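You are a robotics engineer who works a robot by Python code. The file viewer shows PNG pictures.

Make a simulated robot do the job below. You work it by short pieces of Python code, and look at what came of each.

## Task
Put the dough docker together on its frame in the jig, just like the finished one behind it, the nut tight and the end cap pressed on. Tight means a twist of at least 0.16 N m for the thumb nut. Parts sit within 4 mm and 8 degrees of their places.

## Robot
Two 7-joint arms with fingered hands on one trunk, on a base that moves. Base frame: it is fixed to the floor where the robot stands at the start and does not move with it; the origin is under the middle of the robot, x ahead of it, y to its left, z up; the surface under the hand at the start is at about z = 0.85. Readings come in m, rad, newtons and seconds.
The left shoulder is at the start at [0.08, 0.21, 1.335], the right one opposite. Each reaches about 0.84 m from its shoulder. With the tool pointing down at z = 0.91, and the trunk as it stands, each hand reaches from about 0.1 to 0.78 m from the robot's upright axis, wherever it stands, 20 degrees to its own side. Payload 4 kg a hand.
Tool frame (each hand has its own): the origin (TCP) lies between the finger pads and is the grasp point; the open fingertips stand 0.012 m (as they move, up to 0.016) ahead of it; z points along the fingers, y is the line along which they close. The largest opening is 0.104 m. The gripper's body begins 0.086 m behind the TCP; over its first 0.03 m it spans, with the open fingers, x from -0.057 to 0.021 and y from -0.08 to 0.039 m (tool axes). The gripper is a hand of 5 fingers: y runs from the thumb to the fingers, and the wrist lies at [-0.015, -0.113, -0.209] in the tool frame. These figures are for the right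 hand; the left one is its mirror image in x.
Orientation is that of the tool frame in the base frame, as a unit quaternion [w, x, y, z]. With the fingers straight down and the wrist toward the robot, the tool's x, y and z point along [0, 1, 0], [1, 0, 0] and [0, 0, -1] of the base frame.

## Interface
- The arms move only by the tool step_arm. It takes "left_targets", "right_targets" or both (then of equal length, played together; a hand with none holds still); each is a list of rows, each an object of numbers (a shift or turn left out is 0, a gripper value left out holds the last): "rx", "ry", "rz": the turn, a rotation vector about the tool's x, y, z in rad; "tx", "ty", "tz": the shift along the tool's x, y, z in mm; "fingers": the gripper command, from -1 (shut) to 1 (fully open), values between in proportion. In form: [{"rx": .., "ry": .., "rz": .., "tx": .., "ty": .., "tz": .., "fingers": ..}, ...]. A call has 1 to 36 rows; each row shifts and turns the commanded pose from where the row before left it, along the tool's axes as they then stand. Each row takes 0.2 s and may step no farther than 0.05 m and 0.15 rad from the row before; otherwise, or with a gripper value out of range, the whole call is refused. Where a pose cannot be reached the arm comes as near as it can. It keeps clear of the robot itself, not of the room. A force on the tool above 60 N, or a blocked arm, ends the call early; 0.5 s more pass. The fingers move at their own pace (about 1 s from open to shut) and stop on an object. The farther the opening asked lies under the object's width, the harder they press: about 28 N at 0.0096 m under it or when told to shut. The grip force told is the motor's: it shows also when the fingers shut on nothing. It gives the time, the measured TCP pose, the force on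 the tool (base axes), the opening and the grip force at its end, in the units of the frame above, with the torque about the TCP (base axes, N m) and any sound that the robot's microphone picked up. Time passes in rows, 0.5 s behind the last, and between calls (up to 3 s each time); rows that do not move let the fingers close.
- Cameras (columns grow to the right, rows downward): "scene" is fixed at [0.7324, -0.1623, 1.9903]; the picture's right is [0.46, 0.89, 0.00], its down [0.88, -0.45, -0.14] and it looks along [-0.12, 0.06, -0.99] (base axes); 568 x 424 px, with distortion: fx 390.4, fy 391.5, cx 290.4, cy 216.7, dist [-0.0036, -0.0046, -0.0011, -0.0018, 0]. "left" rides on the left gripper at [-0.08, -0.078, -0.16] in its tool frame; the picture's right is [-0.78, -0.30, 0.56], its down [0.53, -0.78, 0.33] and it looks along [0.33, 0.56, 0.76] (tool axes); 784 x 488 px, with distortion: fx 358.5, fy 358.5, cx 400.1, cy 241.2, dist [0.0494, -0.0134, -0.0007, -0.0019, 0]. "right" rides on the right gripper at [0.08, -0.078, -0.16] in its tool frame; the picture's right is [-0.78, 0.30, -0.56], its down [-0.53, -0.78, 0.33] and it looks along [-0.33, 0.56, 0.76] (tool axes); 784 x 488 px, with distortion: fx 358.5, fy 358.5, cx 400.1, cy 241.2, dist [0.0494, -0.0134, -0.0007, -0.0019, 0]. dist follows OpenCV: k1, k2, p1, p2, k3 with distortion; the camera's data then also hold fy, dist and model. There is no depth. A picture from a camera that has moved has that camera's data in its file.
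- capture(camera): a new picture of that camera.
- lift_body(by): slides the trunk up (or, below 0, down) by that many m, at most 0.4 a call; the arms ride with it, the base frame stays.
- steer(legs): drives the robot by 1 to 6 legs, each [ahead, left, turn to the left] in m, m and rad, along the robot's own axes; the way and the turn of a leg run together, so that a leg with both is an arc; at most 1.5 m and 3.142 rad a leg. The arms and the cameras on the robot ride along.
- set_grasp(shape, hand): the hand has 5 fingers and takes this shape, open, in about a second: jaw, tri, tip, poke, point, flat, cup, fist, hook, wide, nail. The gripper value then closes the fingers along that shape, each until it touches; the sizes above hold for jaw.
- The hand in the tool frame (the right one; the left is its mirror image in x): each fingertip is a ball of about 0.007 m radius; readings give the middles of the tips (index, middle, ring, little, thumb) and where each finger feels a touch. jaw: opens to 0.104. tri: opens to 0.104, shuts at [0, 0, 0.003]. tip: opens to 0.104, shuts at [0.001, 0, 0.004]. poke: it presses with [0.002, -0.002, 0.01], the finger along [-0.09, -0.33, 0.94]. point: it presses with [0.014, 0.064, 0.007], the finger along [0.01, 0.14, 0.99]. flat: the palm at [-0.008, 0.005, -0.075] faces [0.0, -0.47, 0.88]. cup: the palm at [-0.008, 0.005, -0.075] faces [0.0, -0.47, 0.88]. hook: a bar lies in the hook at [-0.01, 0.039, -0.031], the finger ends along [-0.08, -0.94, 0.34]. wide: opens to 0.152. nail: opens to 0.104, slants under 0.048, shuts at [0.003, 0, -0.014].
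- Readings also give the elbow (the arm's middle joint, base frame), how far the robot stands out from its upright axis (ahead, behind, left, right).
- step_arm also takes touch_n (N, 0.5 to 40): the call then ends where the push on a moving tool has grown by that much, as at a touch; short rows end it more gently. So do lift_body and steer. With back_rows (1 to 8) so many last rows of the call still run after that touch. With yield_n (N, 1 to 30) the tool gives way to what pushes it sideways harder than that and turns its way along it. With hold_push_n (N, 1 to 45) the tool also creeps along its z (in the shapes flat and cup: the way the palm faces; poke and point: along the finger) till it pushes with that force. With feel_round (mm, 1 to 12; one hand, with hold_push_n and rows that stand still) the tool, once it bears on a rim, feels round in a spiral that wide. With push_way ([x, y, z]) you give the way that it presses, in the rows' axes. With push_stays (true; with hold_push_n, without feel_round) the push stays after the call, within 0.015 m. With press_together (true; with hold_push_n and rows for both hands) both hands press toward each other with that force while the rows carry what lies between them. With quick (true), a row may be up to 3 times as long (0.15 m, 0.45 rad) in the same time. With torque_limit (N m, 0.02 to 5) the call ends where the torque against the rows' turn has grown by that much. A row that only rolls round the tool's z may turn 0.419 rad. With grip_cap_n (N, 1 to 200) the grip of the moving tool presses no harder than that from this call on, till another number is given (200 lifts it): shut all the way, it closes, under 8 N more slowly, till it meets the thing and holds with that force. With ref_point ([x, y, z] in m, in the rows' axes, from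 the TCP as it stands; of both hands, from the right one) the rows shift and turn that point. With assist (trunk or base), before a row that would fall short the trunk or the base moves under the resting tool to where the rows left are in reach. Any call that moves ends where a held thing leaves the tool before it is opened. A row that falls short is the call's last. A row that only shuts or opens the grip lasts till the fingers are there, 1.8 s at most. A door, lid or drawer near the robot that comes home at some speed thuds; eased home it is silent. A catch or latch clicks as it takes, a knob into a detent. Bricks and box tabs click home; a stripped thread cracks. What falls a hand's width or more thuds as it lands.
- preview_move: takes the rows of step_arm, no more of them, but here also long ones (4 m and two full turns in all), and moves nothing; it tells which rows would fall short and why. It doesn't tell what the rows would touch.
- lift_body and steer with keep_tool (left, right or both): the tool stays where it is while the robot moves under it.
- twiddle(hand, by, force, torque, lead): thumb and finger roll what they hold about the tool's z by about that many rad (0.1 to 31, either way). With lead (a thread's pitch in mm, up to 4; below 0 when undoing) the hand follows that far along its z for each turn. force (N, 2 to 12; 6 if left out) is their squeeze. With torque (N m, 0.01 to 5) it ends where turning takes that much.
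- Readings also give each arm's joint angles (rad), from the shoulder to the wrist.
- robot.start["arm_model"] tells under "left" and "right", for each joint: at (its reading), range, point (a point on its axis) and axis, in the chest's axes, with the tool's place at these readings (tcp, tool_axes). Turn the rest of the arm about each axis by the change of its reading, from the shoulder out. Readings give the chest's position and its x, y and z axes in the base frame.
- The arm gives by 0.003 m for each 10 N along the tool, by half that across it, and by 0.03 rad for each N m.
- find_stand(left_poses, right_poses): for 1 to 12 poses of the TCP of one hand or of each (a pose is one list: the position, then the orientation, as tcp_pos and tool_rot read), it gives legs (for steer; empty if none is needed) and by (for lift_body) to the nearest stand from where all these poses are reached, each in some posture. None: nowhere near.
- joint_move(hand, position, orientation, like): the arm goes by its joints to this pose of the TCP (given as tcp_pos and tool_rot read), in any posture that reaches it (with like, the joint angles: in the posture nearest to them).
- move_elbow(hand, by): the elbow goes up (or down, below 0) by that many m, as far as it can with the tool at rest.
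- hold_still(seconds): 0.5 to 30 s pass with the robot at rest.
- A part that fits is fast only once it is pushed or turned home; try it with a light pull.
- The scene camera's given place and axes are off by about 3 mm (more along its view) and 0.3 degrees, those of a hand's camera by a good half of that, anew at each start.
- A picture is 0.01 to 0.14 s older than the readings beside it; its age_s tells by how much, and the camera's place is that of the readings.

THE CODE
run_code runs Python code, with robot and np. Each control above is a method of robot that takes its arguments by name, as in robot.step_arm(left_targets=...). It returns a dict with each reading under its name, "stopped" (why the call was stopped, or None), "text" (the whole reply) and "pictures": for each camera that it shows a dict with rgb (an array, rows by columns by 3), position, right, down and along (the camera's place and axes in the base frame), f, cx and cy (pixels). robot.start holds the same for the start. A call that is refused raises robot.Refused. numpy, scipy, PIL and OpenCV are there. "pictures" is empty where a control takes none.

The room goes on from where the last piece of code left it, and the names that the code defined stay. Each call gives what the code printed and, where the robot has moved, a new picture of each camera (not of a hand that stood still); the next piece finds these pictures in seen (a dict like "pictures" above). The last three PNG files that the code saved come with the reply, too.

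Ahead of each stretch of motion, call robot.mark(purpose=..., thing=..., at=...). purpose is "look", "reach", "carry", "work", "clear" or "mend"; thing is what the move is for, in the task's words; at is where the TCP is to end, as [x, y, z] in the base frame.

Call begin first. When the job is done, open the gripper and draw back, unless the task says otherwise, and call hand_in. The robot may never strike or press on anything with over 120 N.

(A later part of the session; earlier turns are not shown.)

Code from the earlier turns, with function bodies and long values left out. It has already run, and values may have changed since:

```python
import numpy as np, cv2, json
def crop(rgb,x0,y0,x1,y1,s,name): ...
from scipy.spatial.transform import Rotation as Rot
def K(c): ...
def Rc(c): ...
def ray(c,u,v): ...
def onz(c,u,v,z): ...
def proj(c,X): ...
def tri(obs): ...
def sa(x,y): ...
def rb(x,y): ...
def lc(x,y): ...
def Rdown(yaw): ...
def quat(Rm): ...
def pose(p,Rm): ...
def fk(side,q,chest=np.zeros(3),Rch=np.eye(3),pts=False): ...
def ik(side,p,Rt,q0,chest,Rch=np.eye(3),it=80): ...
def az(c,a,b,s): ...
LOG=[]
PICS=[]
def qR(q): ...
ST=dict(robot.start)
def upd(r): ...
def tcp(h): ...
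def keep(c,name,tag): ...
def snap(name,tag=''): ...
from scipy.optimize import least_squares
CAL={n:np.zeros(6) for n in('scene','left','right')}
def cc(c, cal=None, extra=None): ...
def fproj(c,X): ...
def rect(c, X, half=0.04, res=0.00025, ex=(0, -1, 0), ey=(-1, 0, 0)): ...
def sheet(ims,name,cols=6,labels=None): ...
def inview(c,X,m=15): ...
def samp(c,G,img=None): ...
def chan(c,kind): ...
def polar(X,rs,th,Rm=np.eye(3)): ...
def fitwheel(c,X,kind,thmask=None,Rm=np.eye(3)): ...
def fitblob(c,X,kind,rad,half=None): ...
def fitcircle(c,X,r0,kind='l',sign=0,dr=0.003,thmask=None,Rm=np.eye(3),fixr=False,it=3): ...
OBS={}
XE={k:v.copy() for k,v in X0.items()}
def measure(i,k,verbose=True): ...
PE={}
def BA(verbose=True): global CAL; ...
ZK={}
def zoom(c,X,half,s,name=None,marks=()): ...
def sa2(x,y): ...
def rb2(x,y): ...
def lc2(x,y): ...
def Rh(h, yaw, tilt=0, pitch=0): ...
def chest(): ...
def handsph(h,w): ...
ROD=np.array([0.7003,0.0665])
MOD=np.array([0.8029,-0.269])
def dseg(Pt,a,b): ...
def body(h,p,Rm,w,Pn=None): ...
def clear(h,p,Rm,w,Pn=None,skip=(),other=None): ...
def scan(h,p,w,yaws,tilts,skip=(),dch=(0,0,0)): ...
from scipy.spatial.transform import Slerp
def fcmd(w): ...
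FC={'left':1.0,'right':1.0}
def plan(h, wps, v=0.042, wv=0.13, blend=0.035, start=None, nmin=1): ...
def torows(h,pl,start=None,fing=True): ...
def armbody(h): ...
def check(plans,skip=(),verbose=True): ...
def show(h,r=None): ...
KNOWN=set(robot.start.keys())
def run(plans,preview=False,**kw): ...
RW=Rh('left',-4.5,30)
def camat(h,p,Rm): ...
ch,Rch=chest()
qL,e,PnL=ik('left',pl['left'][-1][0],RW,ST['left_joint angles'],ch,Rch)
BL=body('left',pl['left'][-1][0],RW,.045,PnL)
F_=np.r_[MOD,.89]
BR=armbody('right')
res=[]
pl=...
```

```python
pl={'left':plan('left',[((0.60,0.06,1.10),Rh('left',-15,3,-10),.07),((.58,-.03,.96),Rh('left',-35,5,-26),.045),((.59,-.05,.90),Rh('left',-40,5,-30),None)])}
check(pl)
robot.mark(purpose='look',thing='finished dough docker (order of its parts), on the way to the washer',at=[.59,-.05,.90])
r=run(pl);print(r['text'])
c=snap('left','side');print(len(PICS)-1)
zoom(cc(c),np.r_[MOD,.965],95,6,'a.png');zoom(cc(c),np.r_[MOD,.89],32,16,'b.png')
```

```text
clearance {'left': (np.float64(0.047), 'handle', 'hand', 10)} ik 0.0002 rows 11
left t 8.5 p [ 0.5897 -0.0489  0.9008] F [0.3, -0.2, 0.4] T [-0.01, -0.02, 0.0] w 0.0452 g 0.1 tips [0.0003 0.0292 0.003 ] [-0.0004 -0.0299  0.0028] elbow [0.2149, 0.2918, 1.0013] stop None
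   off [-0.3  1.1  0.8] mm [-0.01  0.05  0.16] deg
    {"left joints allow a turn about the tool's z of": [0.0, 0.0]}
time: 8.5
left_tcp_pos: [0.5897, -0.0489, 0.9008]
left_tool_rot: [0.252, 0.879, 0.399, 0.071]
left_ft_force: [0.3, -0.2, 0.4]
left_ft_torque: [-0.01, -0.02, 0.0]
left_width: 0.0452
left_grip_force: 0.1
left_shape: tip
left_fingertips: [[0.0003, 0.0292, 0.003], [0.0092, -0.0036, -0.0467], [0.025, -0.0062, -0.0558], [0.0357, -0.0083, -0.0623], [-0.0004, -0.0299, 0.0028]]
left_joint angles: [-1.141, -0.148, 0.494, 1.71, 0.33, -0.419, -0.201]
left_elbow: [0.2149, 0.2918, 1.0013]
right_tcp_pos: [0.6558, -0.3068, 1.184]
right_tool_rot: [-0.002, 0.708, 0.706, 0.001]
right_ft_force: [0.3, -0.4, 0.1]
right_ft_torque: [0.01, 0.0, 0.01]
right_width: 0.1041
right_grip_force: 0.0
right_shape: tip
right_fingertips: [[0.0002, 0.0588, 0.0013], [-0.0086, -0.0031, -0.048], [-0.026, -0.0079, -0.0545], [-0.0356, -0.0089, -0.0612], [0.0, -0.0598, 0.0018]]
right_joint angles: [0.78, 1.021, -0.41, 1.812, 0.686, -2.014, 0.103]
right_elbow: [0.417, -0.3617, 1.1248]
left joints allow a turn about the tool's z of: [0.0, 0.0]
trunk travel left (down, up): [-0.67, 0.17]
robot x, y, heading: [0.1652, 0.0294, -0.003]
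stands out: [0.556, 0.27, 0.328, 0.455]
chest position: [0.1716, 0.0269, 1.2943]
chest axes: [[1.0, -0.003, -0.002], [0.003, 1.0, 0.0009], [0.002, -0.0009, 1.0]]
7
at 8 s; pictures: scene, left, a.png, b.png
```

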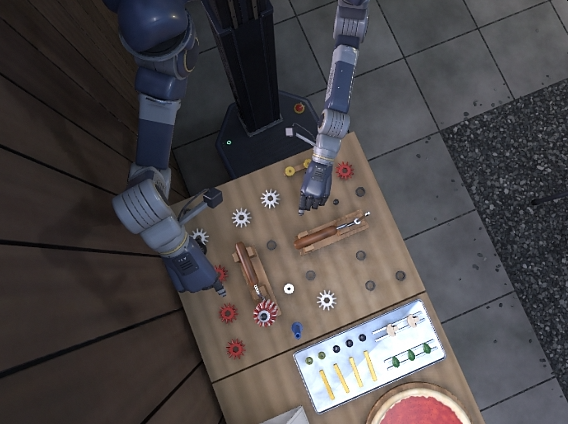

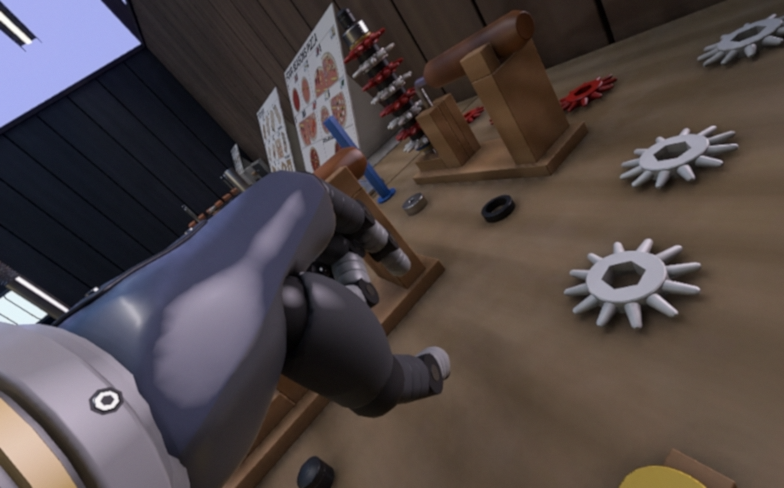

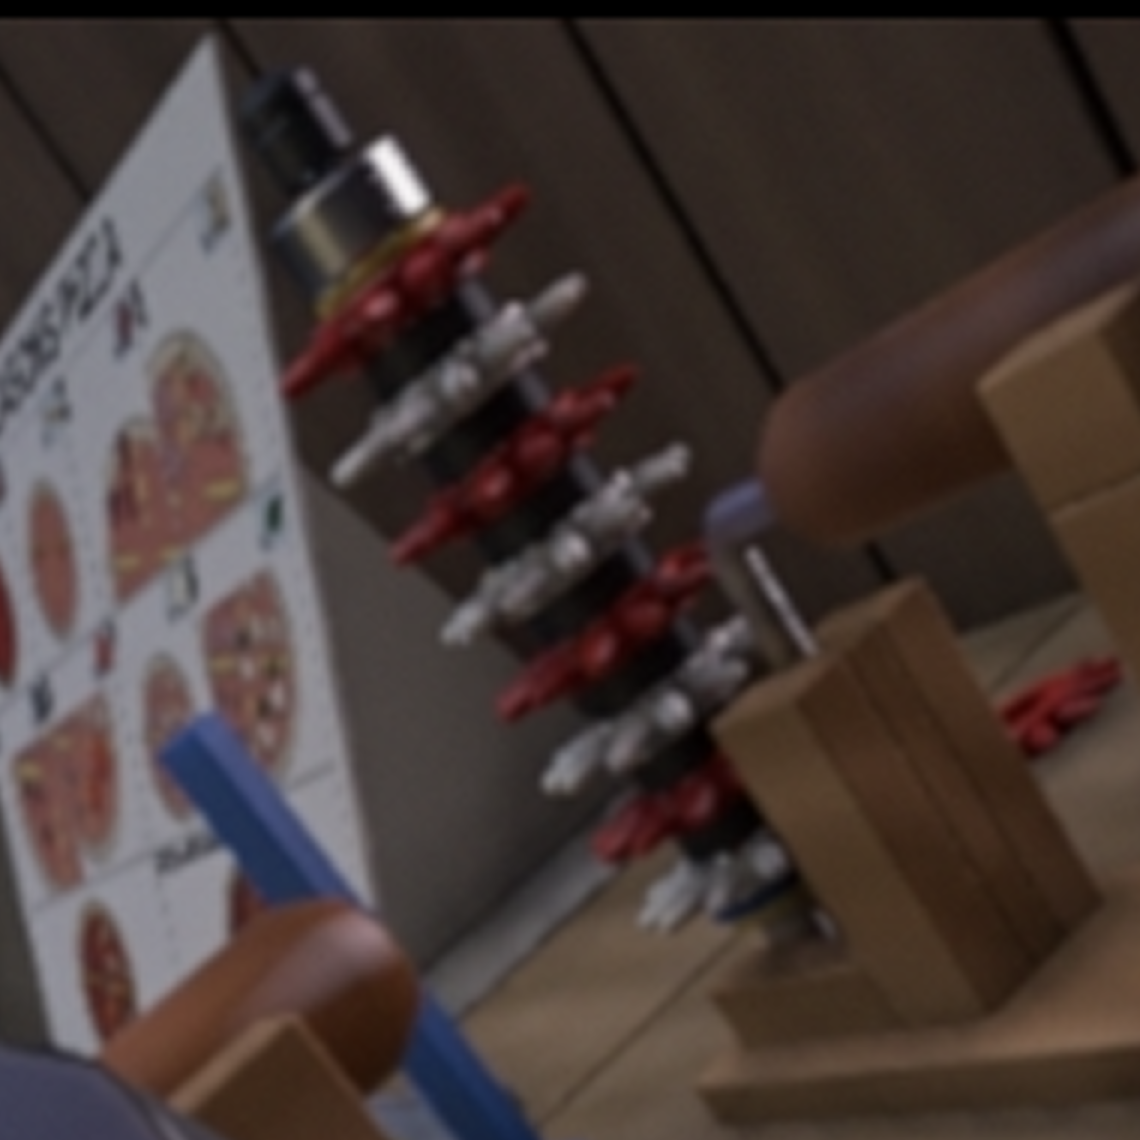

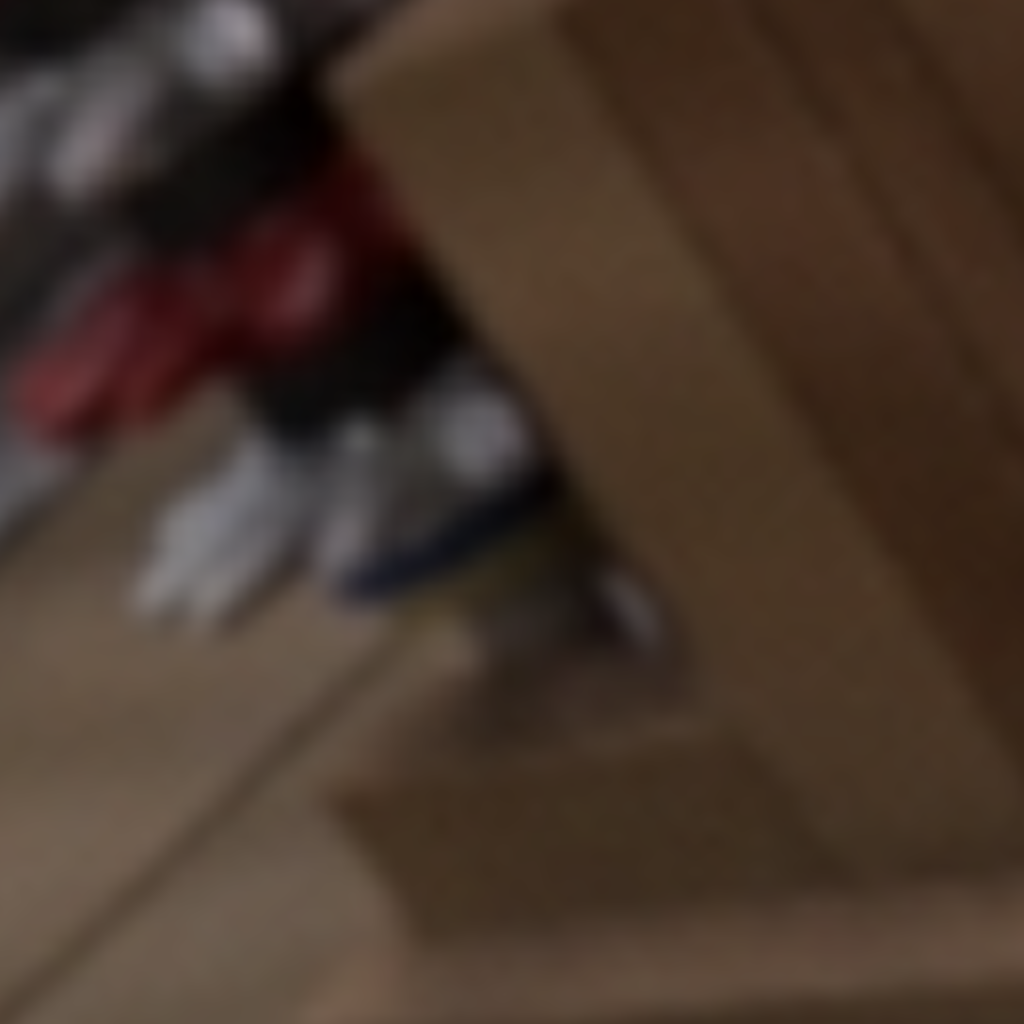

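```python
def side(c,X,hw=0.04,z0=-0.1,z1=0.1,res=0.0002,grid=0.01,gain=1.0):
    d=np.array(X)-c['position'];ex=np.array([d[1],-d[0],0]);ex/=np.linalg.norm(ex)
    gx=np.arange(-hw,hw,res);gz=np.arange(z1,z0,-res)
    G=np.array(X)+gx[None,:,None]*ex+gz[:,None,None]*np.array([0,0,1.])
    im=np.clip(samp(c,G)*gain,0,255).astype(np.uint8).copy()
    if grid:
        for z in np.arange(np.ceil((X[2]+z0)/grid)*grid,X[2]+z1,grid):
            y=int(round((X[2]+z1-z)/res));cv2.line(im,(0,y),(14,y),(0,255,0),1);cv2.putText(im,'%.3f'%z,(16,y+4),0,.38,(0,255,0),1)
        x=int(round(hw/res));im[::8,x]=(0,255,0)
    return im
for k in['w_a','w_b','s2']:measure(7,k)
BA()
c=cc(PICS[7],extra=PE[7])
sheet([side(c,np.r_[MOD,.965],gain=1.5),side(c,np.array([.8888,-.2213,.94]),gain=1.5)],'a.png',2)
sheet([side(c,XE[k],0.035,-.02,.02,0.0001,0.005,1.4) for k in['w_a','s2','nut','cap']],'b.png',2)
```

```text
w_a 7 [-1.2  1.3  0. ] (np.float64(29.2), np.float64(31.1))
w_b 7 [-1.5  1.9  0. ] (np.float64(3.9), np.float64(25.0))
s2 7 [-2.3  1.1 -0. ] 16.8
rms 0.24068590832729556 worst [((0, 's1'), array([-0.7, -0.3])), ((0, 'wash1'), array([0.6, 0. ])), ((0, 's2'), array([-0.6, -0.2])), ((2, 's4'), array([0.3, 0.6])), ((2, 's2'), array([0.5, 0. ])), ((3, 'w_d'), array([-0.2,  0.4]))]
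scene [ 0.6  1.1 -3.7  4.9  0.3  3.5] [2.6 2.8 2.5 2.6 2.4 2. ]
left [-1.   0.8  1.4  2.4  2.4  0.2] [1.5 1.2 1.4 2.1 2.2 2. ]
right [ 0.6  1.1  0.8  1.9 -2.9 -0.6] [1.3 1.4 1.5 2.1 2.3 1.9]
cap [0.6208 0.0454 0.859 ] [1.1 1.4 2.4]
nut [ 0.7815 -0.1924  0.8628] [1.4 1.5 2.3]
r_a [0.5494 0.112  0.8569] [1.1 1.5 1.4]
r_b [ 0.6537 -0.3556  0.8569] [1.2 1.7 1.4]
r_c [ 0.7639 -0.3776  0.8569] [1.3 1.7 1.4]
r_d [ 0.8623 -0.401   0.8569] [1.5 1.8 1.4]
s1 [ 0.4528 -0.3583  0.8553] [1.2 1.7 1.4]
s2 [ 0.6473 -0.1817  0.8553] [1.  1.4 1.4]
s3 [ 0.7763 -0.1201  0.8553] [1.1 1.5 1.4]
s4 [0.6265 0.1248 0.8553] [1.1 1.4 1.5]
s5 [0.7924 0.0372 0.8553] [1.1 1.5 1.5]
s6 [0.8806 0.0205 0.8553] [1.2 1.5 1.5]
s7 [0.8957 0.1112 0.8553] [1.2 1.6 1.5]
w_a [ 0.5239 -0.1231  0.8569] [1.  1.3 1.4]
w_b [ 0.5361 -0.224   0.8569] [1.  1.5 1.4]
w_c [ 0.5335 -0.3606  0.8569] [1.2 1.7 1.4]
w_d [ 0.8597 -0.1112  0.857 ] [1.2 1.5 1.4]
wash1 [ 0.4773 -0.0339  0.8629] [1.1 1.4 3.1]
wash2 [0.4821 0.0257 0.8629] [1.1 1.4 3.1]
at 8 s; pictures: a.png, b.png
```

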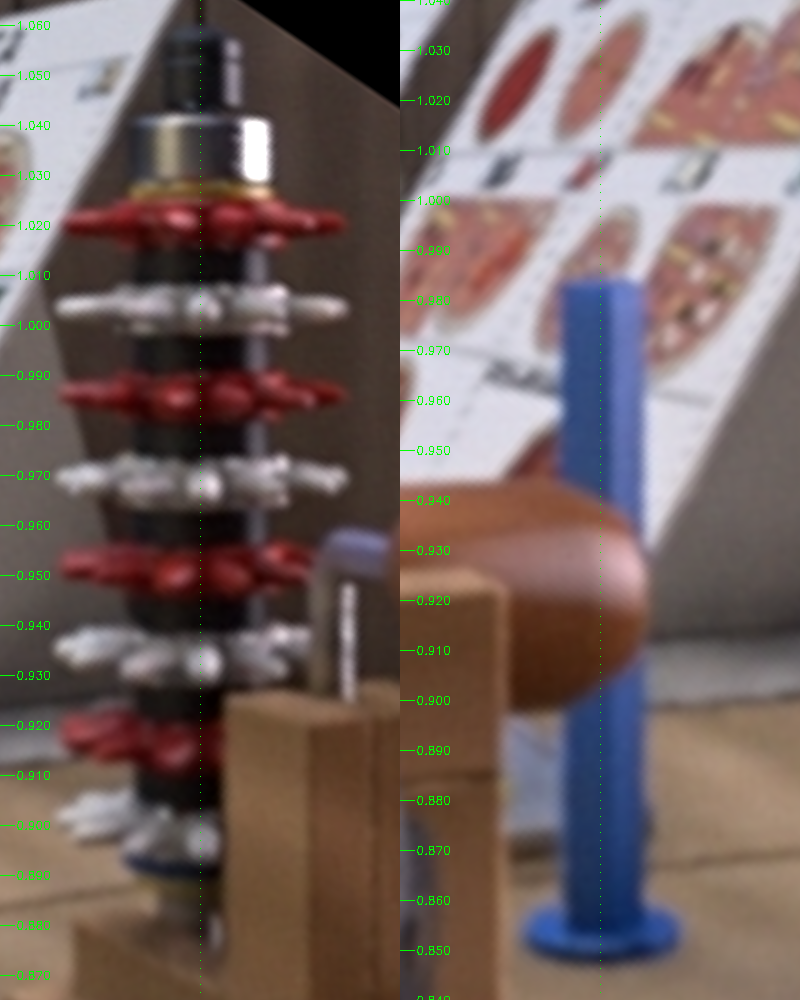

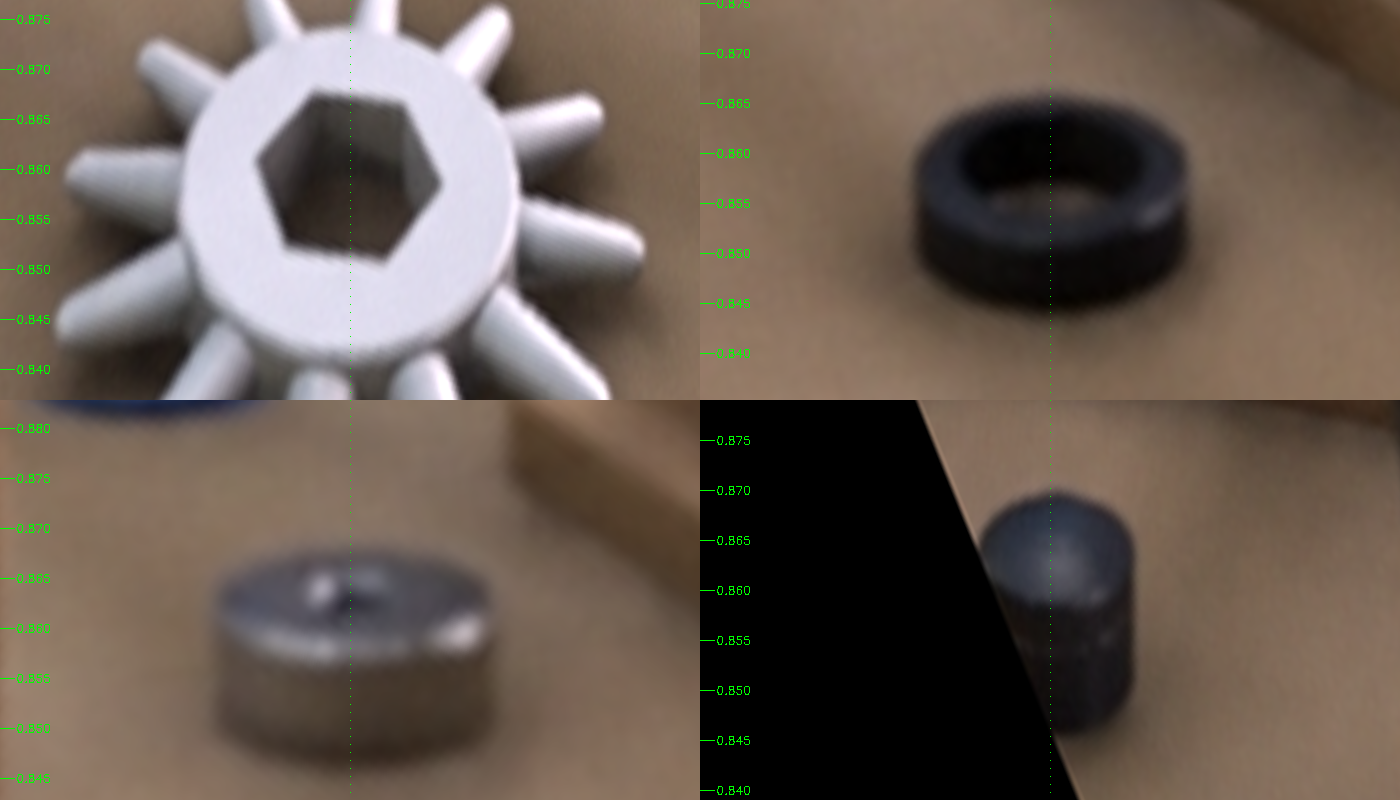

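```python
ZT=0.851
W=XE['wash2']
pl={'left':plan('left',[((.52,0.0,.915),Rh('left',-15,22,-9),None),(np.r_[W[:2],.885],RW,None)])}
check(pl)
robot.mark(purpose='reach',thing='first washer',at=[W[0],W[1],.864])
r=run(pl)
c=snap('left','prewash');i=len(PICS)-1
tp=c['tips']@c['Rt'].T+c['tcp']
zoom(cc(c),W+[0,0,.01],100,5,'a.png',marks=[W,tp[0],tp[4],c['tcp']])
```

```text
clearance {'left': (np.float64(0.053), 'table+10', 'hand', 7)} ik 0.0001 rows 8
left t 10.4 p [0.481  0.027  0.8833] F [0.1, -0.2, -0.5] T [0.06, -0.01, 0.01] w 0.0452 g 0.0 tips [0.0003 0.0292 0.003 ] [-0.0004 -0.0299  0.0028] elbow [0.1524, 0.3587, 1.0353] stop None
   off [-1.1  1.3 -1.7] mm [-0.1   0.02 -0.12] deg
    {"left joints allow a turn about the tool's z of": [0.698, -1.571]}
at 10 s; pictures: scene, left, a.png
```

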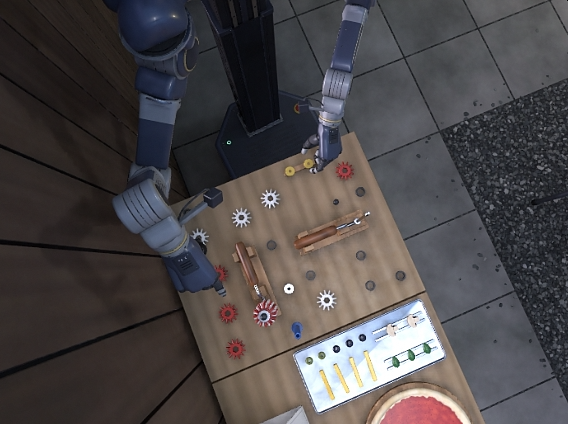

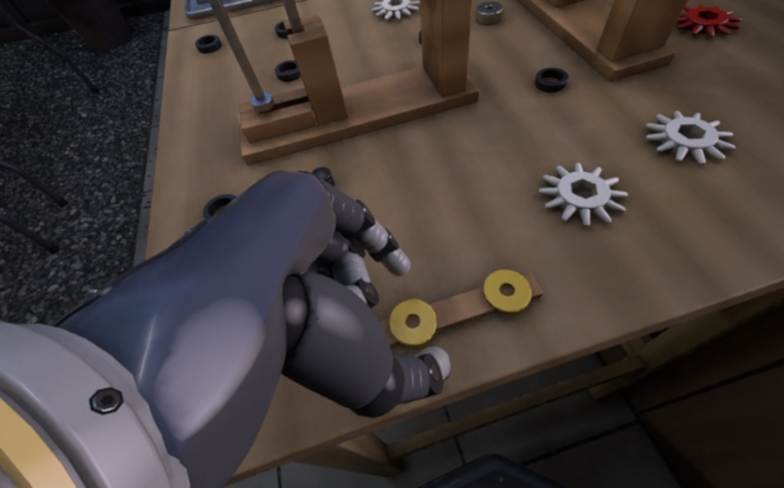

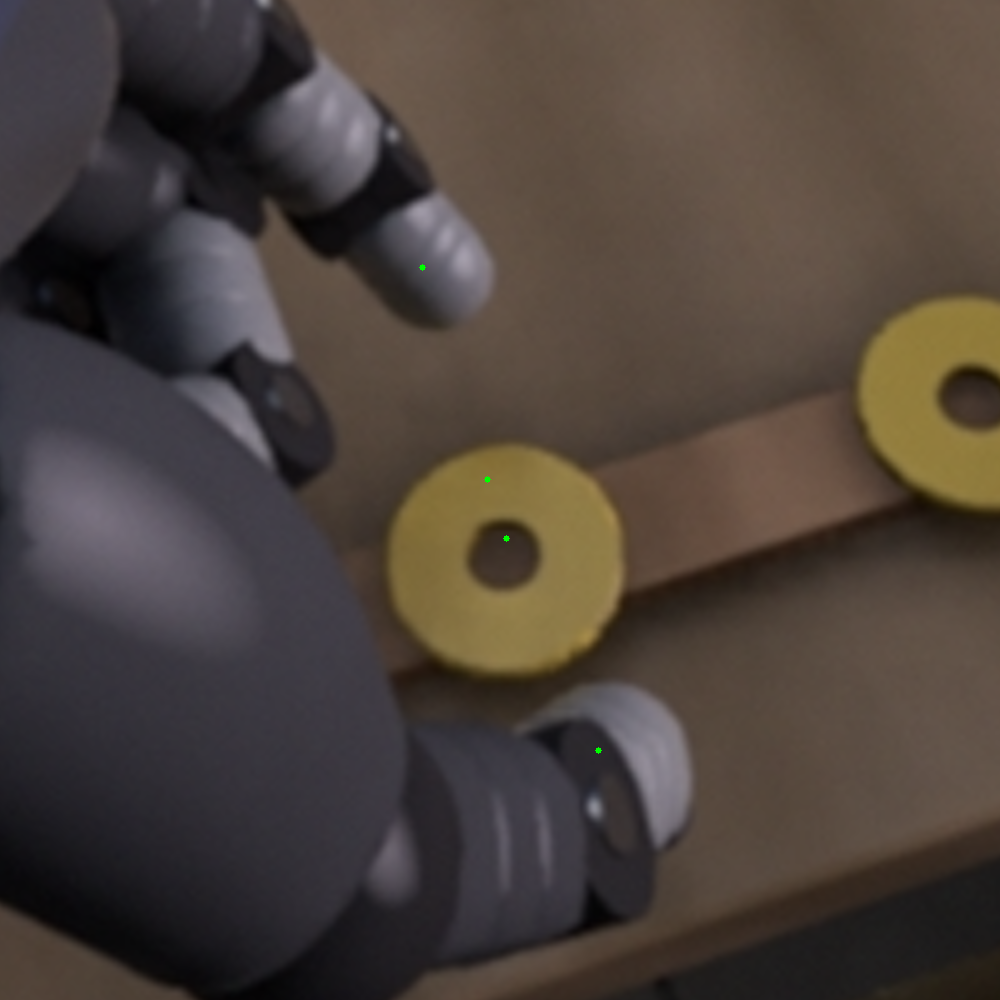

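```python
for k in['wash1','wash2','w_a','w_b','s2','r_b','s7']:measure(8,k)
def fitcollar(i,k='collar'):
    c=cc(PICS[i]);im,_=rect(c,XE[k],0.016,0.0001);return im
BA()
ims=[]
for i in(2,3,8):
    c=cc(PICS[i],extra=PE[i]);ims.append(fitcollar(i))
for k in('wash1','wash2'):
    for i in(2,8):ims.append(rect(cc(PICS[i],extra=PE[i]),XE[k],0.016,0.0001)[0])
sheet(ims,'a.png',4)
c=cc(PICS[8],extra=PE[8])
sheet([side(c,XE['wash1'],0.035,-.03,.03,0.0001,0.005,1.4),side(c,XE['collar'],0.035,-.04,.02,0.0001,0.005,1.4)],'b.png',2)
```

```text
wash1 8 [-1.9  1.3 -0. ] (np.float64(13.8), np.float64(0.06))
wash2 8 [-1.9  0.9 -0. ] (np.float64(13.8), np.float64(0.07))
w_a 8 [-1.   0.8  0. ] (np.float64(29.4), np.float64(29.6))
w_b 8 [-1.   0.6  0. ] (np.float64(3.8), np.float64(25.6))
s2 8 [-1.2  0.8 -0. ] 16.5
r_b 8 [-0.5  0.6  0. ] (np.float64(24.8), np.float64(3.8))
s7 8 [-2.1  0.4  0. ] 17.4
rms 0.2718237205202726 worst [((0, 's1'), array([-0.8, -0.3])), ((8, 'w_b'), array([-0.7, -0.1])), ((0, 's2'), array([-0.6, -0.3])), ((0, 'wash2'), array([0.6, 0.5])), ((2, 's4'), array([0.4, 0.6])), ((0, 'wash1'), array([0.5, 0.6]))]
scene [ 0.4  0.9 -3.5  4.8  0.9  3.2] [2.6 2.8 2.1 2.5 2.3 1.8]
left [-0.4 -0.   0.9  3.7  2.3 -1.3] [0.9 0.7 1.  1.5 1.5 1.5]
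right [ 0.8  1.7  0.5  2.2 -3.  -0.3] [1.2 1.2 1.2 2.  2.3 1.8]
cap [0.6201 0.0448 0.859 ] [0.8 1.  2.2]
nut [ 0.7808 -0.1929  0.8626] [1.2 1.  2. ]
r_a [0.5488 0.1115 0.8569] [0.8 1.1 0.9]
r_b [ 0.653  -0.3562  0.8569] [0.9 1.2 0.9]
r_c [ 0.7632 -0.3783  0.8569] [1.1 1.2 0.9]
r_d [ 0.8616 -0.4017  0.8569] [1.3 1.2 0.9]
s1 [ 0.4521 -0.3589  0.8552] [0.8 1.2 1. ]
s2 [ 0.6466 -0.1822  0.8552] [0.7 1.  1. ]
s3 [ 0.7755 -0.1206  0.8552] [0.8 1.  1. ]
s4 [0.6259 0.1243 0.8552] [0.8 1.1 1. ]
s5 [0.7917 0.0366 0.8552] [0.8 1.1 1. ]
s6 [0.8799 0.0199 0.8552] [0.9 1.1 1. ]
s7 [0.895  0.1106 0.8552] [1.  1.3 1. ]
w_a [ 0.5231 -0.1236  0.8569] [0.6 0.9 0.9]
w_b [ 0.5353 -0.2246  0.8569] [0.6 1.  0.9]
w_c [ 0.5328 -0.3612  0.8569] [0.9 1.2 0.9]
w_d [ 0.8589 -0.1118  0.8569] [0.9 1.  0.9]
wash1 [ 0.4766 -0.0345  0.8605] [0.7 1.  1.4]
wash2 [0.4814 0.0255 0.8605] [0.7 0.9 1.4]
at 10 s; pictures: a.png, b.png
```

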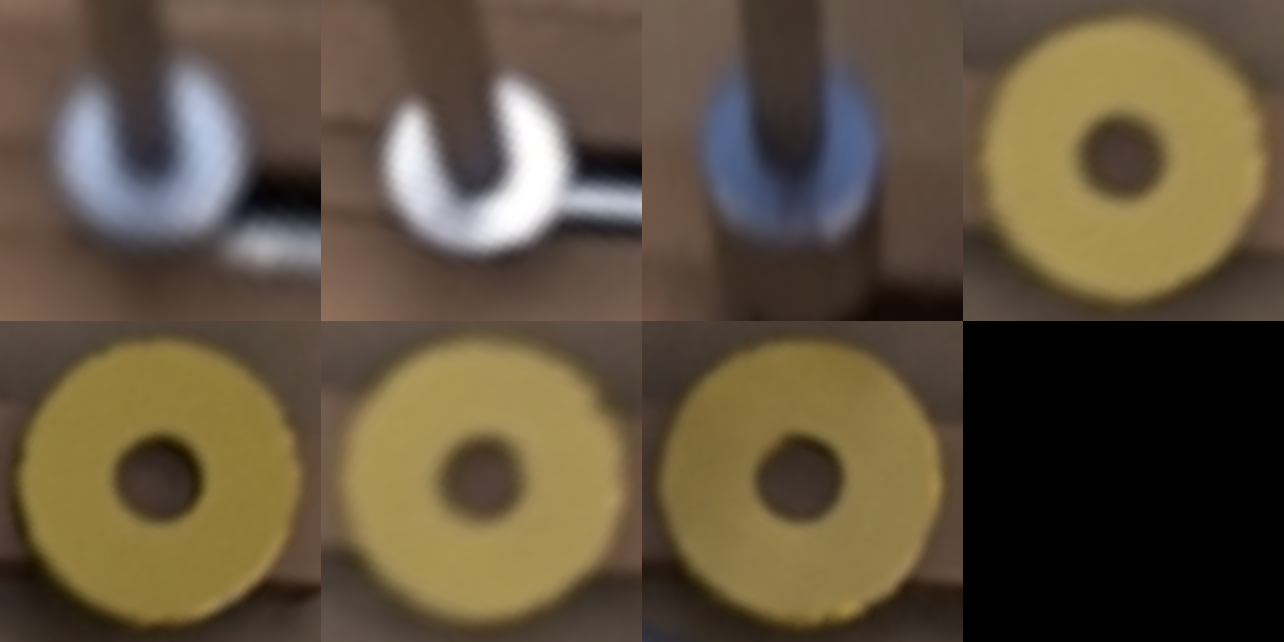

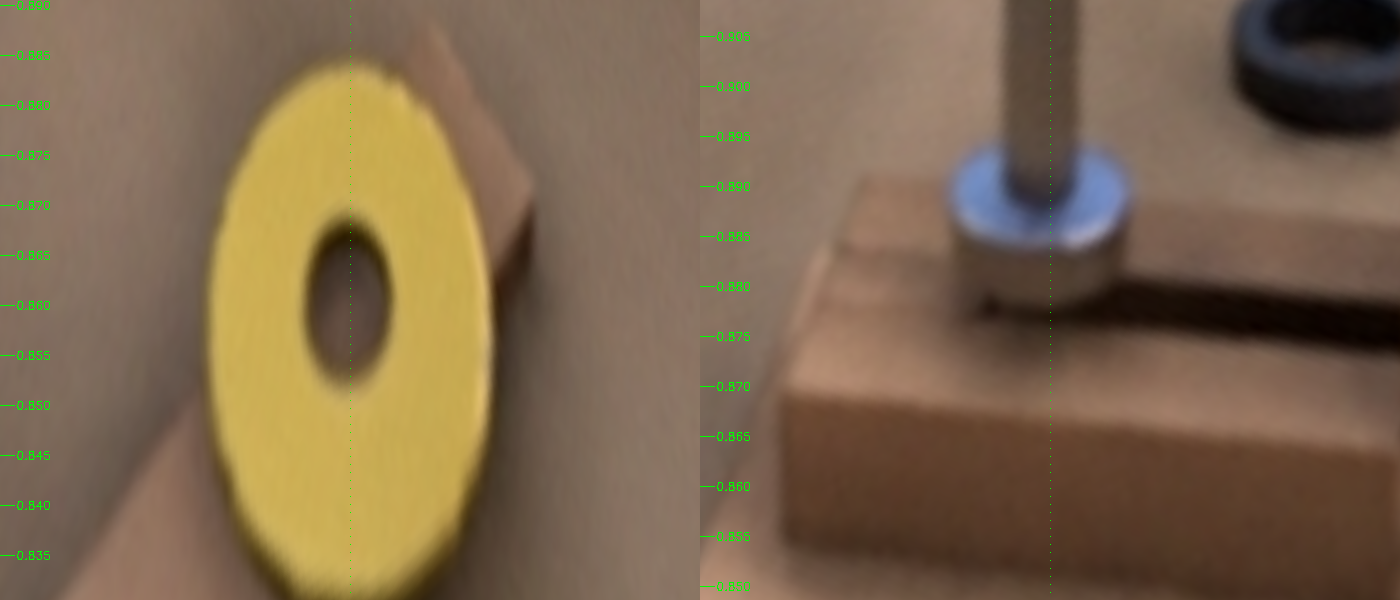

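```python
def mid(h):
    tp=np.array(ST[h+'_fingertips']);return (tp[0]+tp[4])/2
def midw(h):
    p,Rm=tcp(h);return p+Rm@mid(h)
def line(h,pts,Rm=None,f=None):
    p0,R0_=tcp(h);n=len(pts);Rm=R0_ if Rm is None else Rm
    sl=Slerp([0,1],Rot.from_matrix([R0_,Rm]))
    return [(np.array(p,float),sl(min(1,(k+1)/min(n,3))).as_matrix(),FC[h] if f is None else f) for k,p in enumerate(pts)]
def down(h,xy,zs,Rm,ref=None,nxy=2):
    # the point ref (tool frame) goes over xy and down through the heights zs
    ref=mid(h) if ref is None else ref;p0,R0_=tcp(h);m0=p0+R0_@ref;pts=[]
    for k,z in enumerate(zs):
        a=min(1,(k+1)/nxy);pts.append(np.r_[m0[:2]*(1-a)+np.array(xy)*a,z]-Rm@ref)
    return line(h,pts,Rm)
W=XE['wash2'];print(midw('left'))
zs=[.876,.871,.8665,.8635,.862,.861,.860,.859,.858,.857,.856,.855,.854]
r=run({'left':down('left',W[:2],zs,RW)},touch_n=2);print(r['text'][:300]);print(midw('left'))
c=snap('left','atwash');tp=c['tips']@c['Rt'].T+c['tcp']
zoom(cc(c),W,100,5,'a.png',marks=[W,tp[0],tp[4]])
```

```text
[0.4805 0.0255 0.8808]
left t 12.9 p [0.4825 0.0264 0.8614] F [0.4, -0.2, 1.7] T [0.01, 0.03, 0.01] w 0.045 g 0.2 tips [0.0003 0.0292 0.003 ] [ 0.    -0.031  0.003] elbow [0.1533, 0.3549, 1.0357] stop stopped in row 10 (left hand): the force on the tool changed by as much as was asked; the commanded pose now lies on the row's line, as far along as the tool got
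   off [ 0.6 -0.6  4.9] mm [-0.12 -0.15 -0.16] deg
    {'left_touch': [None, None, None, None, [0.0042, -0.0328, 0.0106]], "left joints allow a turn about the tool's z of": [0.698, -1.745], 'stopped in row 10 (left hand)': "the force on the tool changed by as much as was asked; the commanded pose now lies on the row's line, as far along as the tool got"}
time: 12.9
left_tcp_pos: [0.4825, 0.0264, 0.8614]
left_tool_rot: [0.177, 0.71, 0.654, -0.19]
left_ft_force: [0.4, -0.2, 1.7]
left_ft_torque: [0.01, 0.03, 0.01]
left_width: 0.045
left_grip_force: 0.2
left_shape: tip
left_fingertips: [[0.0003, 0.0292, 0.003], [0.0092, -0.0036, -0.0467], [0.025, -0.006
[0.4815 0.0251 0.8587]
at 13 s; pictures: scene, left, a.png
```

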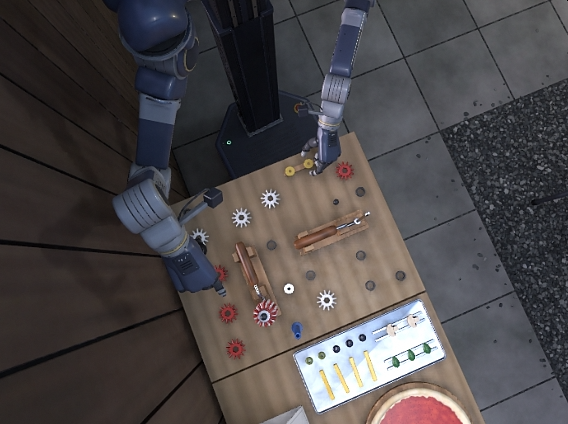

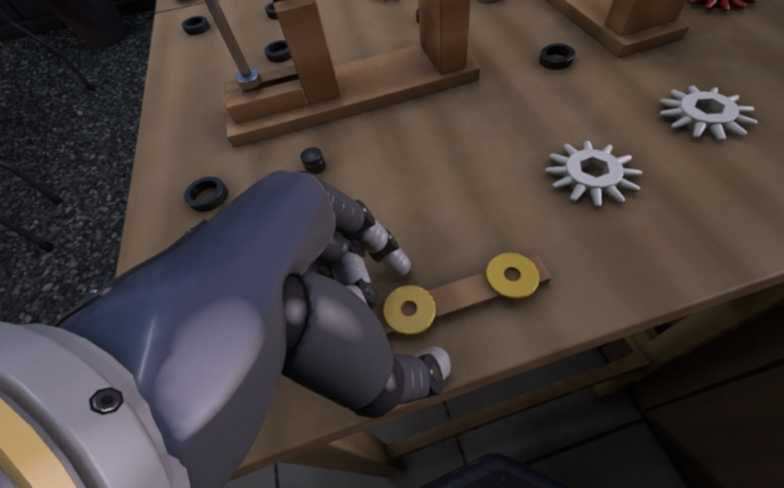

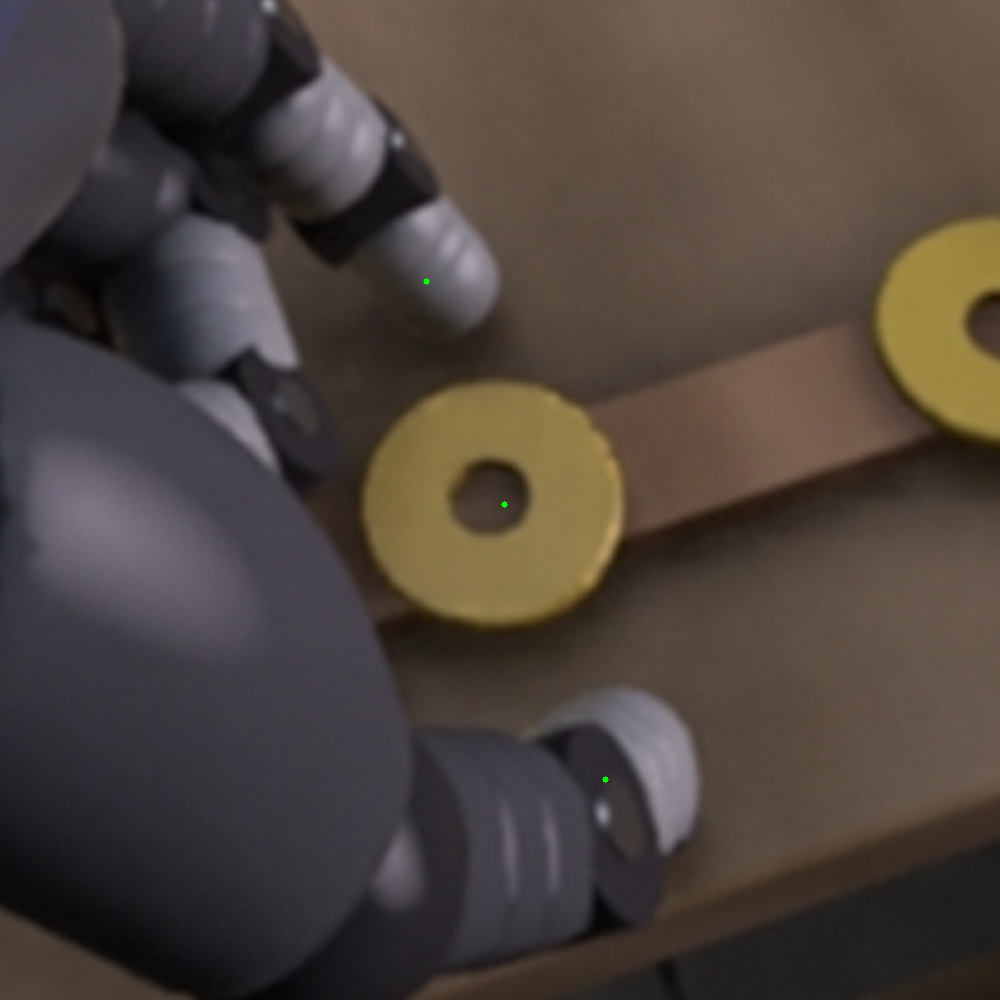

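```python
ZT=0.850
i=len(PICS)-1
for k in['wash1','wash2','w_a','w_b','s2','s4','s7','cap']:measure(i,k)
def pnp(i):
    ks=[k for (j,k) in OBS if j==i]
    f=lambda e:np.concatenate([fproj(cc(PICS[i],extra=e*1e-3),XE[k])-OBS[(i,k)] for k in ks]+[e*0.05])
    o=least_squares(f,np.zeros(6));return o.x,np.abs(o.fun[:-6]).mean()
for j in(1,2,3,4,7,8,i):
    c=PICS[j];print(j,pnp(j),c['age_s'],np.round(c['Rt'].T@(c['position']-c['tcp'])*1e3,2),np.round(Rc(c)@c['Rt'],4)[2])
r=robot.capture(camera='left');print(r['pictures']['left']['position'],PICS[i]['position'],np.abs(r['pictures']['left']['rgb'].astype(int)-PICS[i]['rgb']).mean())
```

```text
wash1 9 [ 1.2  0.9 -0. ] (np.float64(14.0), np.float64(0.07))
wash2 9 [ 1.1  0.8 -0. ] (np.float64(13.9), np.float64(0.07))
w_a 9 [1.2 1.3 0. ] (np.float64(29.4), np.float64(31.2))
w_b 9 [1.2 1.1 0. ] (np.float64(3.9), np.float64(26.3))
s2 9 [1.3 1.1 0. ] 16.8
s4 9 [ 1.6  1.1 -0. ] 16.2
s7 9 [0.5 1.1 0. ] 17.6
cap 9 [-3.5  4.6  0. ] 13.5
1 (array([-0.5056, -0.4086, -0.194 , -0.9681, -0.9699, -0.3925]), np.float64(0.04515398698927934)) 0.105 [  78.06  -78.34 -160.46] [-0.3357  0.5548  0.7612]
2 (array([-0.247 ,  1.2741, -0.3252, -1.1522, -0.9496,  0.869 ]), np.float64(0.05355199657271328)) 0.132 [ -79.77  -77.43 -159.8 ] [0.3326 0.5573 0.7608]
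3 (array([ 0.8088, -0.6394,  0.0554,  0.5757,  2.1803, -1.0658]), np.float64(0.03610768891117085)) 0.127 [ -79.87  -77.83 -160.51] [0.3316 0.5565 0.7618]
4 (array([0.2682, 0.1181, 0.1423, 2.0118, 0.4696, 0.5819]), np.float64(0.035676131135158724)) 0.133 [  79.38  -77.73 -160.85] [-0.3363  0.5549  0.7609]
7 (array([-0.3343,  0.023 , -0.3597,  0.4862, -0.5358,  0.6509]), np.float64(0.007893065260626978)) 0.1 [ -81.88  -77.79 -159.46] [0.3357 0.5568 0.7597]
8 (array([ 0.0786, -0.0663,  0.1979, -0.3403,  0.1652,  0.2022]), np.float64(0.060859922399769416)) 0.123 [ -80.86  -78.99 -161.39] [0.3323 0.5559 0.7619]
9 (array([ 1.7633,  0.2179, -0.2839, -0.8987,  0.6722, -2.6956]), np.float64(0.9210601988725635)) 0.126 [ -80.81  -77.64 -161.24] [0.334  0.5541 0.7625]
[0.4055 0.0437 1.0412] [0.4055 0.0437 1.0412] 3.682311705419873
at 13 s; pictures: none, as the robot has not moved
```

```python
del OBS[(9,'cap')]
import inspect
PSD=np.array([.6,.6,.6,1.3,1.3,1.3])
def BA(verbose=1):
    keys=sorted({k for _,k in OBS if sum(1 for _,k2 in OBS if k2==k)>1});ob=[(i,k) for i,k in OBS if k in keys]
    allp=sorted({i for i,k in ob});pics=[i for i in allp if PICS[i]['name']!='scene'];names=['scene','left','right']
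    byp={i:[k for j,k in ob if j==i] for i in allp};UV={i:np.array([OBS[(i,k)] for k in byp[i]]) for i in allp};ob=[(i,k) for i in allp for k in byp[i]]
    RC={i:Rc(PICS[i]) for i in allp}
    def unpack(p):
        cal={n:p[6*j:6*j+6]*1e-3 for j,n in enumerate(names)}
        Xs={k:p[18+3*j:21+3*j]*1e-3 for j,k in enumerate(keys)};o=18+3*len(keys)
        pe={i:p[o+6*j:o+6*j+6]*1e-3 for j,i in enumerate(pics)};return cal,Xs,pe
    def f(p):
        cal,Xs,pe=unpack(p);r=[]
        for i in allp:
            c=PICS[i];e=cal[c['name']]+pe.get(i,0);R2=cv2.Rodrigues(e[3:])[0]@RC[i]
            d=dict(position=c['position']+RC[i].T@e[:3],right=R2[0],down=R2[1],along=R2[2],f=c['f'],fy=c['fy'],cx=c['cx'],cy=c['cy'],dist=c['dist'])
            r.append(((fproj(d,np.array([Xs[k] for k in byp[i]]))-UV[i])/0.25).ravel())
        r+=[p[0:6]/[3,3,6,5,5,5],p[6:12]/[1.7,1.7,3,3,3,3],p[12:18]/[1.7,1.7,3,3,3,3]]
        r+=[pe[i]*1e3/PSD for i in pics]
        for grp in(['w_a','w_b','w_c','w_d','r_a','r_b','r_c','r_d'],['s%d'%j for j in range(1,8)],['wash1','wash2']):
            z=np.array([Xs[k][2] for k in grp if k in Xs])
            if len(z)>1:r.append((z-z.mean())/0.0002)
        for k,(z,s) in ZK.items():
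            if k in Xs:r.append([(Xs[k][2]-z)/s])
        return np.concatenate(r)
    p0=np.r_[np.concatenate([CAL[n] for n in names]),np.concatenate([XE[k] for k in keys]),np.concatenate([PE.get(i,np.zeros(6)) for i in pics])]*1e3
    o=least_squares(f,p0,loss='soft_l1',f_scale=1.5,max_nfev=15)
    cal,Xs,pe=unpack(o.x);CAL.update(cal);XE.update(Xs);PE.update(pe)
    sd=np.sqrt(np.diag(np.linalg.inv(o.jac.T@o.jac)));res=o.fun[:2*len(ob)].reshape(-1,2)
    if verbose:
        print('rms',np.sqrt((res**2).mean()).round(2),'worst',[(ob[j],np.round(res[j],1).tolist()) for j in np.argsort(-np.abs(res).max(1))[:5]])
        for j,n in enumerate(names):print(n,np.round(cal[n]*1e3,1),np.round(sd[6*j:6*j+6],1))
        print('pe rms',np.sqrt((np.array(list(pe.values()))**2).mean(0))*1e3)
    if verbose>1:
        for j,k in enumerate(keys):print(k,Xs[k],np.round(sd[18+3*j:21+3*j],1))
def cam(i):return cc(PICS[i],extra=PE.get(i))
ZK={'w_a':(.855,.0007)}
for i in(2,3,8,9):
    c=cam(i);d=XE['collar']-c['position'];a0=np.arctan2(d[1],d[0])
    Y,a,q=fitcircle(c,XE['collar'],0.009,'w',-1,0.003,thmask=lambda th:np.cos(th-a0)<0.6);print(i,Y,a,q);OBS[(i,'collar')]=fproj(c,Y)
BA(2)
i=9;c=cam(i);W=XE['wash2'];print('washer in tool',PICS[i]['Rt'].T@(W-c['position'])+np.array([-.08,-.078,-.16]),mid('left'))
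```

```text
2 [0.7001 0.0675 0.8886] 0.008930652928760613 0.26922300109062797
3 [0.7    0.0677 0.8886] 0.008895456326385907 0.1786434184359775
8 [0.7006 0.0682 0.8886] 0.008665433947854215 0.15462639061463154
9 [0.7007 0.0691 0.8886] 0.008435840576971628 0.13608650390374277
rms 0.27 worst [((0, 's1'), [-0.9, -0.5]), ((0, 's2'), [-0.8, -0.4]), ((2, 'collar'), [-0.8, 0.3]), ((9, 'collar'), [0.2, -0.6]), ((9, 's4'), [-0.1, 0.6])]
scene [ 0.7  1.  -2.8  5.2  0.9  3.9] [2.6 2.7 2.3 2.5 2.3 1.8]
left [ 0.3  1.2  2.   2.3  2.7 -0.3] [1.  0.9 1.  1.3 1.5 1.5]
right [ 0.3  1.4  1.5  2.3 -2.7  0.2] [1.2 1.2 1.3 2.  2.2 1.7]
pe rms [0.305  0.2868 0.4917 0.6878 0.3965 0.4106]
cap [0.6207 0.0452 0.8564] [1.  1.2 1.5]
collar [0.7005 0.0681 0.8871] [1.  1.3 0.7]
nut [ 0.7815 -0.1928  0.8613] [1.3 1.2 1.5]
r_a [0.5489 0.1117 0.8554] [1.  1.3 0.7]
r_b [ 0.6537 -0.3562  0.8555] [1.1 1.2 0.7]
r_c [ 0.7639 -0.3783  0.8554] [1.2 1.2 0.7]
r_d [ 0.8625 -0.4016  0.8554] [1.4 1.3 0.7]
s1 [ 0.4526 -0.359   0.8538] [1.1 1.1 0.8]
s2 [ 0.647  -0.1822  0.8538] [1.  1.1 0.7]
s3 [ 0.7761 -0.1203  0.8538] [1.1 1.2 0.7]
s4 [0.6264 0.1245 0.8539] [1.  1.3 0.7]
s5 [0.7922 0.0369 0.8538] [1.1 1.3 0.7]
s6 [0.8805 0.0202 0.8538] [1.2 1.4 0.7]
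s7 [0.8955 0.1109 0.8538] [1.3 1.5 0.8]
w_a [ 0.5236 -0.1235  0.8554] [0.9 1.  0.7]
w_b [ 0.5357 -0.2246  0.8554] [1.  1.  0.7]
w_c [ 0.5335 -0.3612  0.8555] [1.1 1.1 0.7]
w_d [ 0.8596 -0.1115  0.8555] [1.2 1.3 0.7]
wash1 [ 0.4767 -0.0344  0.8593] [0.9 1.1 0.9]
wash2 [0.4815 0.0254 0.8593] [1.  1.1 0.9]
washer in tool [ 0.0004 -0.0009  0.0012] [ 0.0001 -0.0009  0.003 ]
at 13 s; pictures: none, as the robot has not moved
```

```python
def rel(h,steps,f=None,**kw):
    # steps: shifts in base axes (mm), optionally with a 4th number: turn about the vertical (deg)
    _,Rm=tcp(h);rows=[]
    for s in steps:
        t=Rm.T@np.array(s[:3],float);row=dict(tx=float(t[0]),ty=float(t[1]),tz=float(t[2]))
        if len(s)>3 and s[3]:
            rv=Rm.T@np.array([0,0,np.radians(s[3])]);row.update(rx=float(rv[0]),ry=float(rv[1]),rz=float(rv[2]));Rm=Rm@Rot.from_rotvec(rv).as_matrix()
        if len(s)>4 and s[4] is not None:row['fingers']=float(s[4]);FC[h]=float(s[4])
        rows.append(row)
    r=robot.step_arm(**{h+'_targets':rows},**kw);upd(r);LOG.append(r);show(h)
    ex={k:v for k,v in r.items() if k not in KNOWN and 'joints allow' not in k and not k.startswith('stopped')}
    if ex:print('   ',ex)
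    return r
r=rel('left',[(0,0,0.5),(0,0,0,0,-1)],grip_cap_n=6)
c=snap('left','washgrip');tp=c['tips']@c['Rt'].T+c['tcp']
zoom(cc(c),W,100,5,'a.png',marks=[W,tp[0],tp[4]])
```

```text
left t 14.7 p [0.4821 0.0262 0.8618] F [0.3, 0.4, 1.2] T [0.01, -0.01, -0.02] w 0.0151 g 0.8 tips [0.0004 0.0148 0.0041] [ 0.0003 -0.0135  0.0029] elbow [0.1533, 0.3549, 1.0357] stop None
    {'left_touch': [[0.0007, 0.0086, 0.0057], None, None, None, [0.0049, -0.012, 0.01]]}
at 15 s; pictures: scene, left, a.png
```

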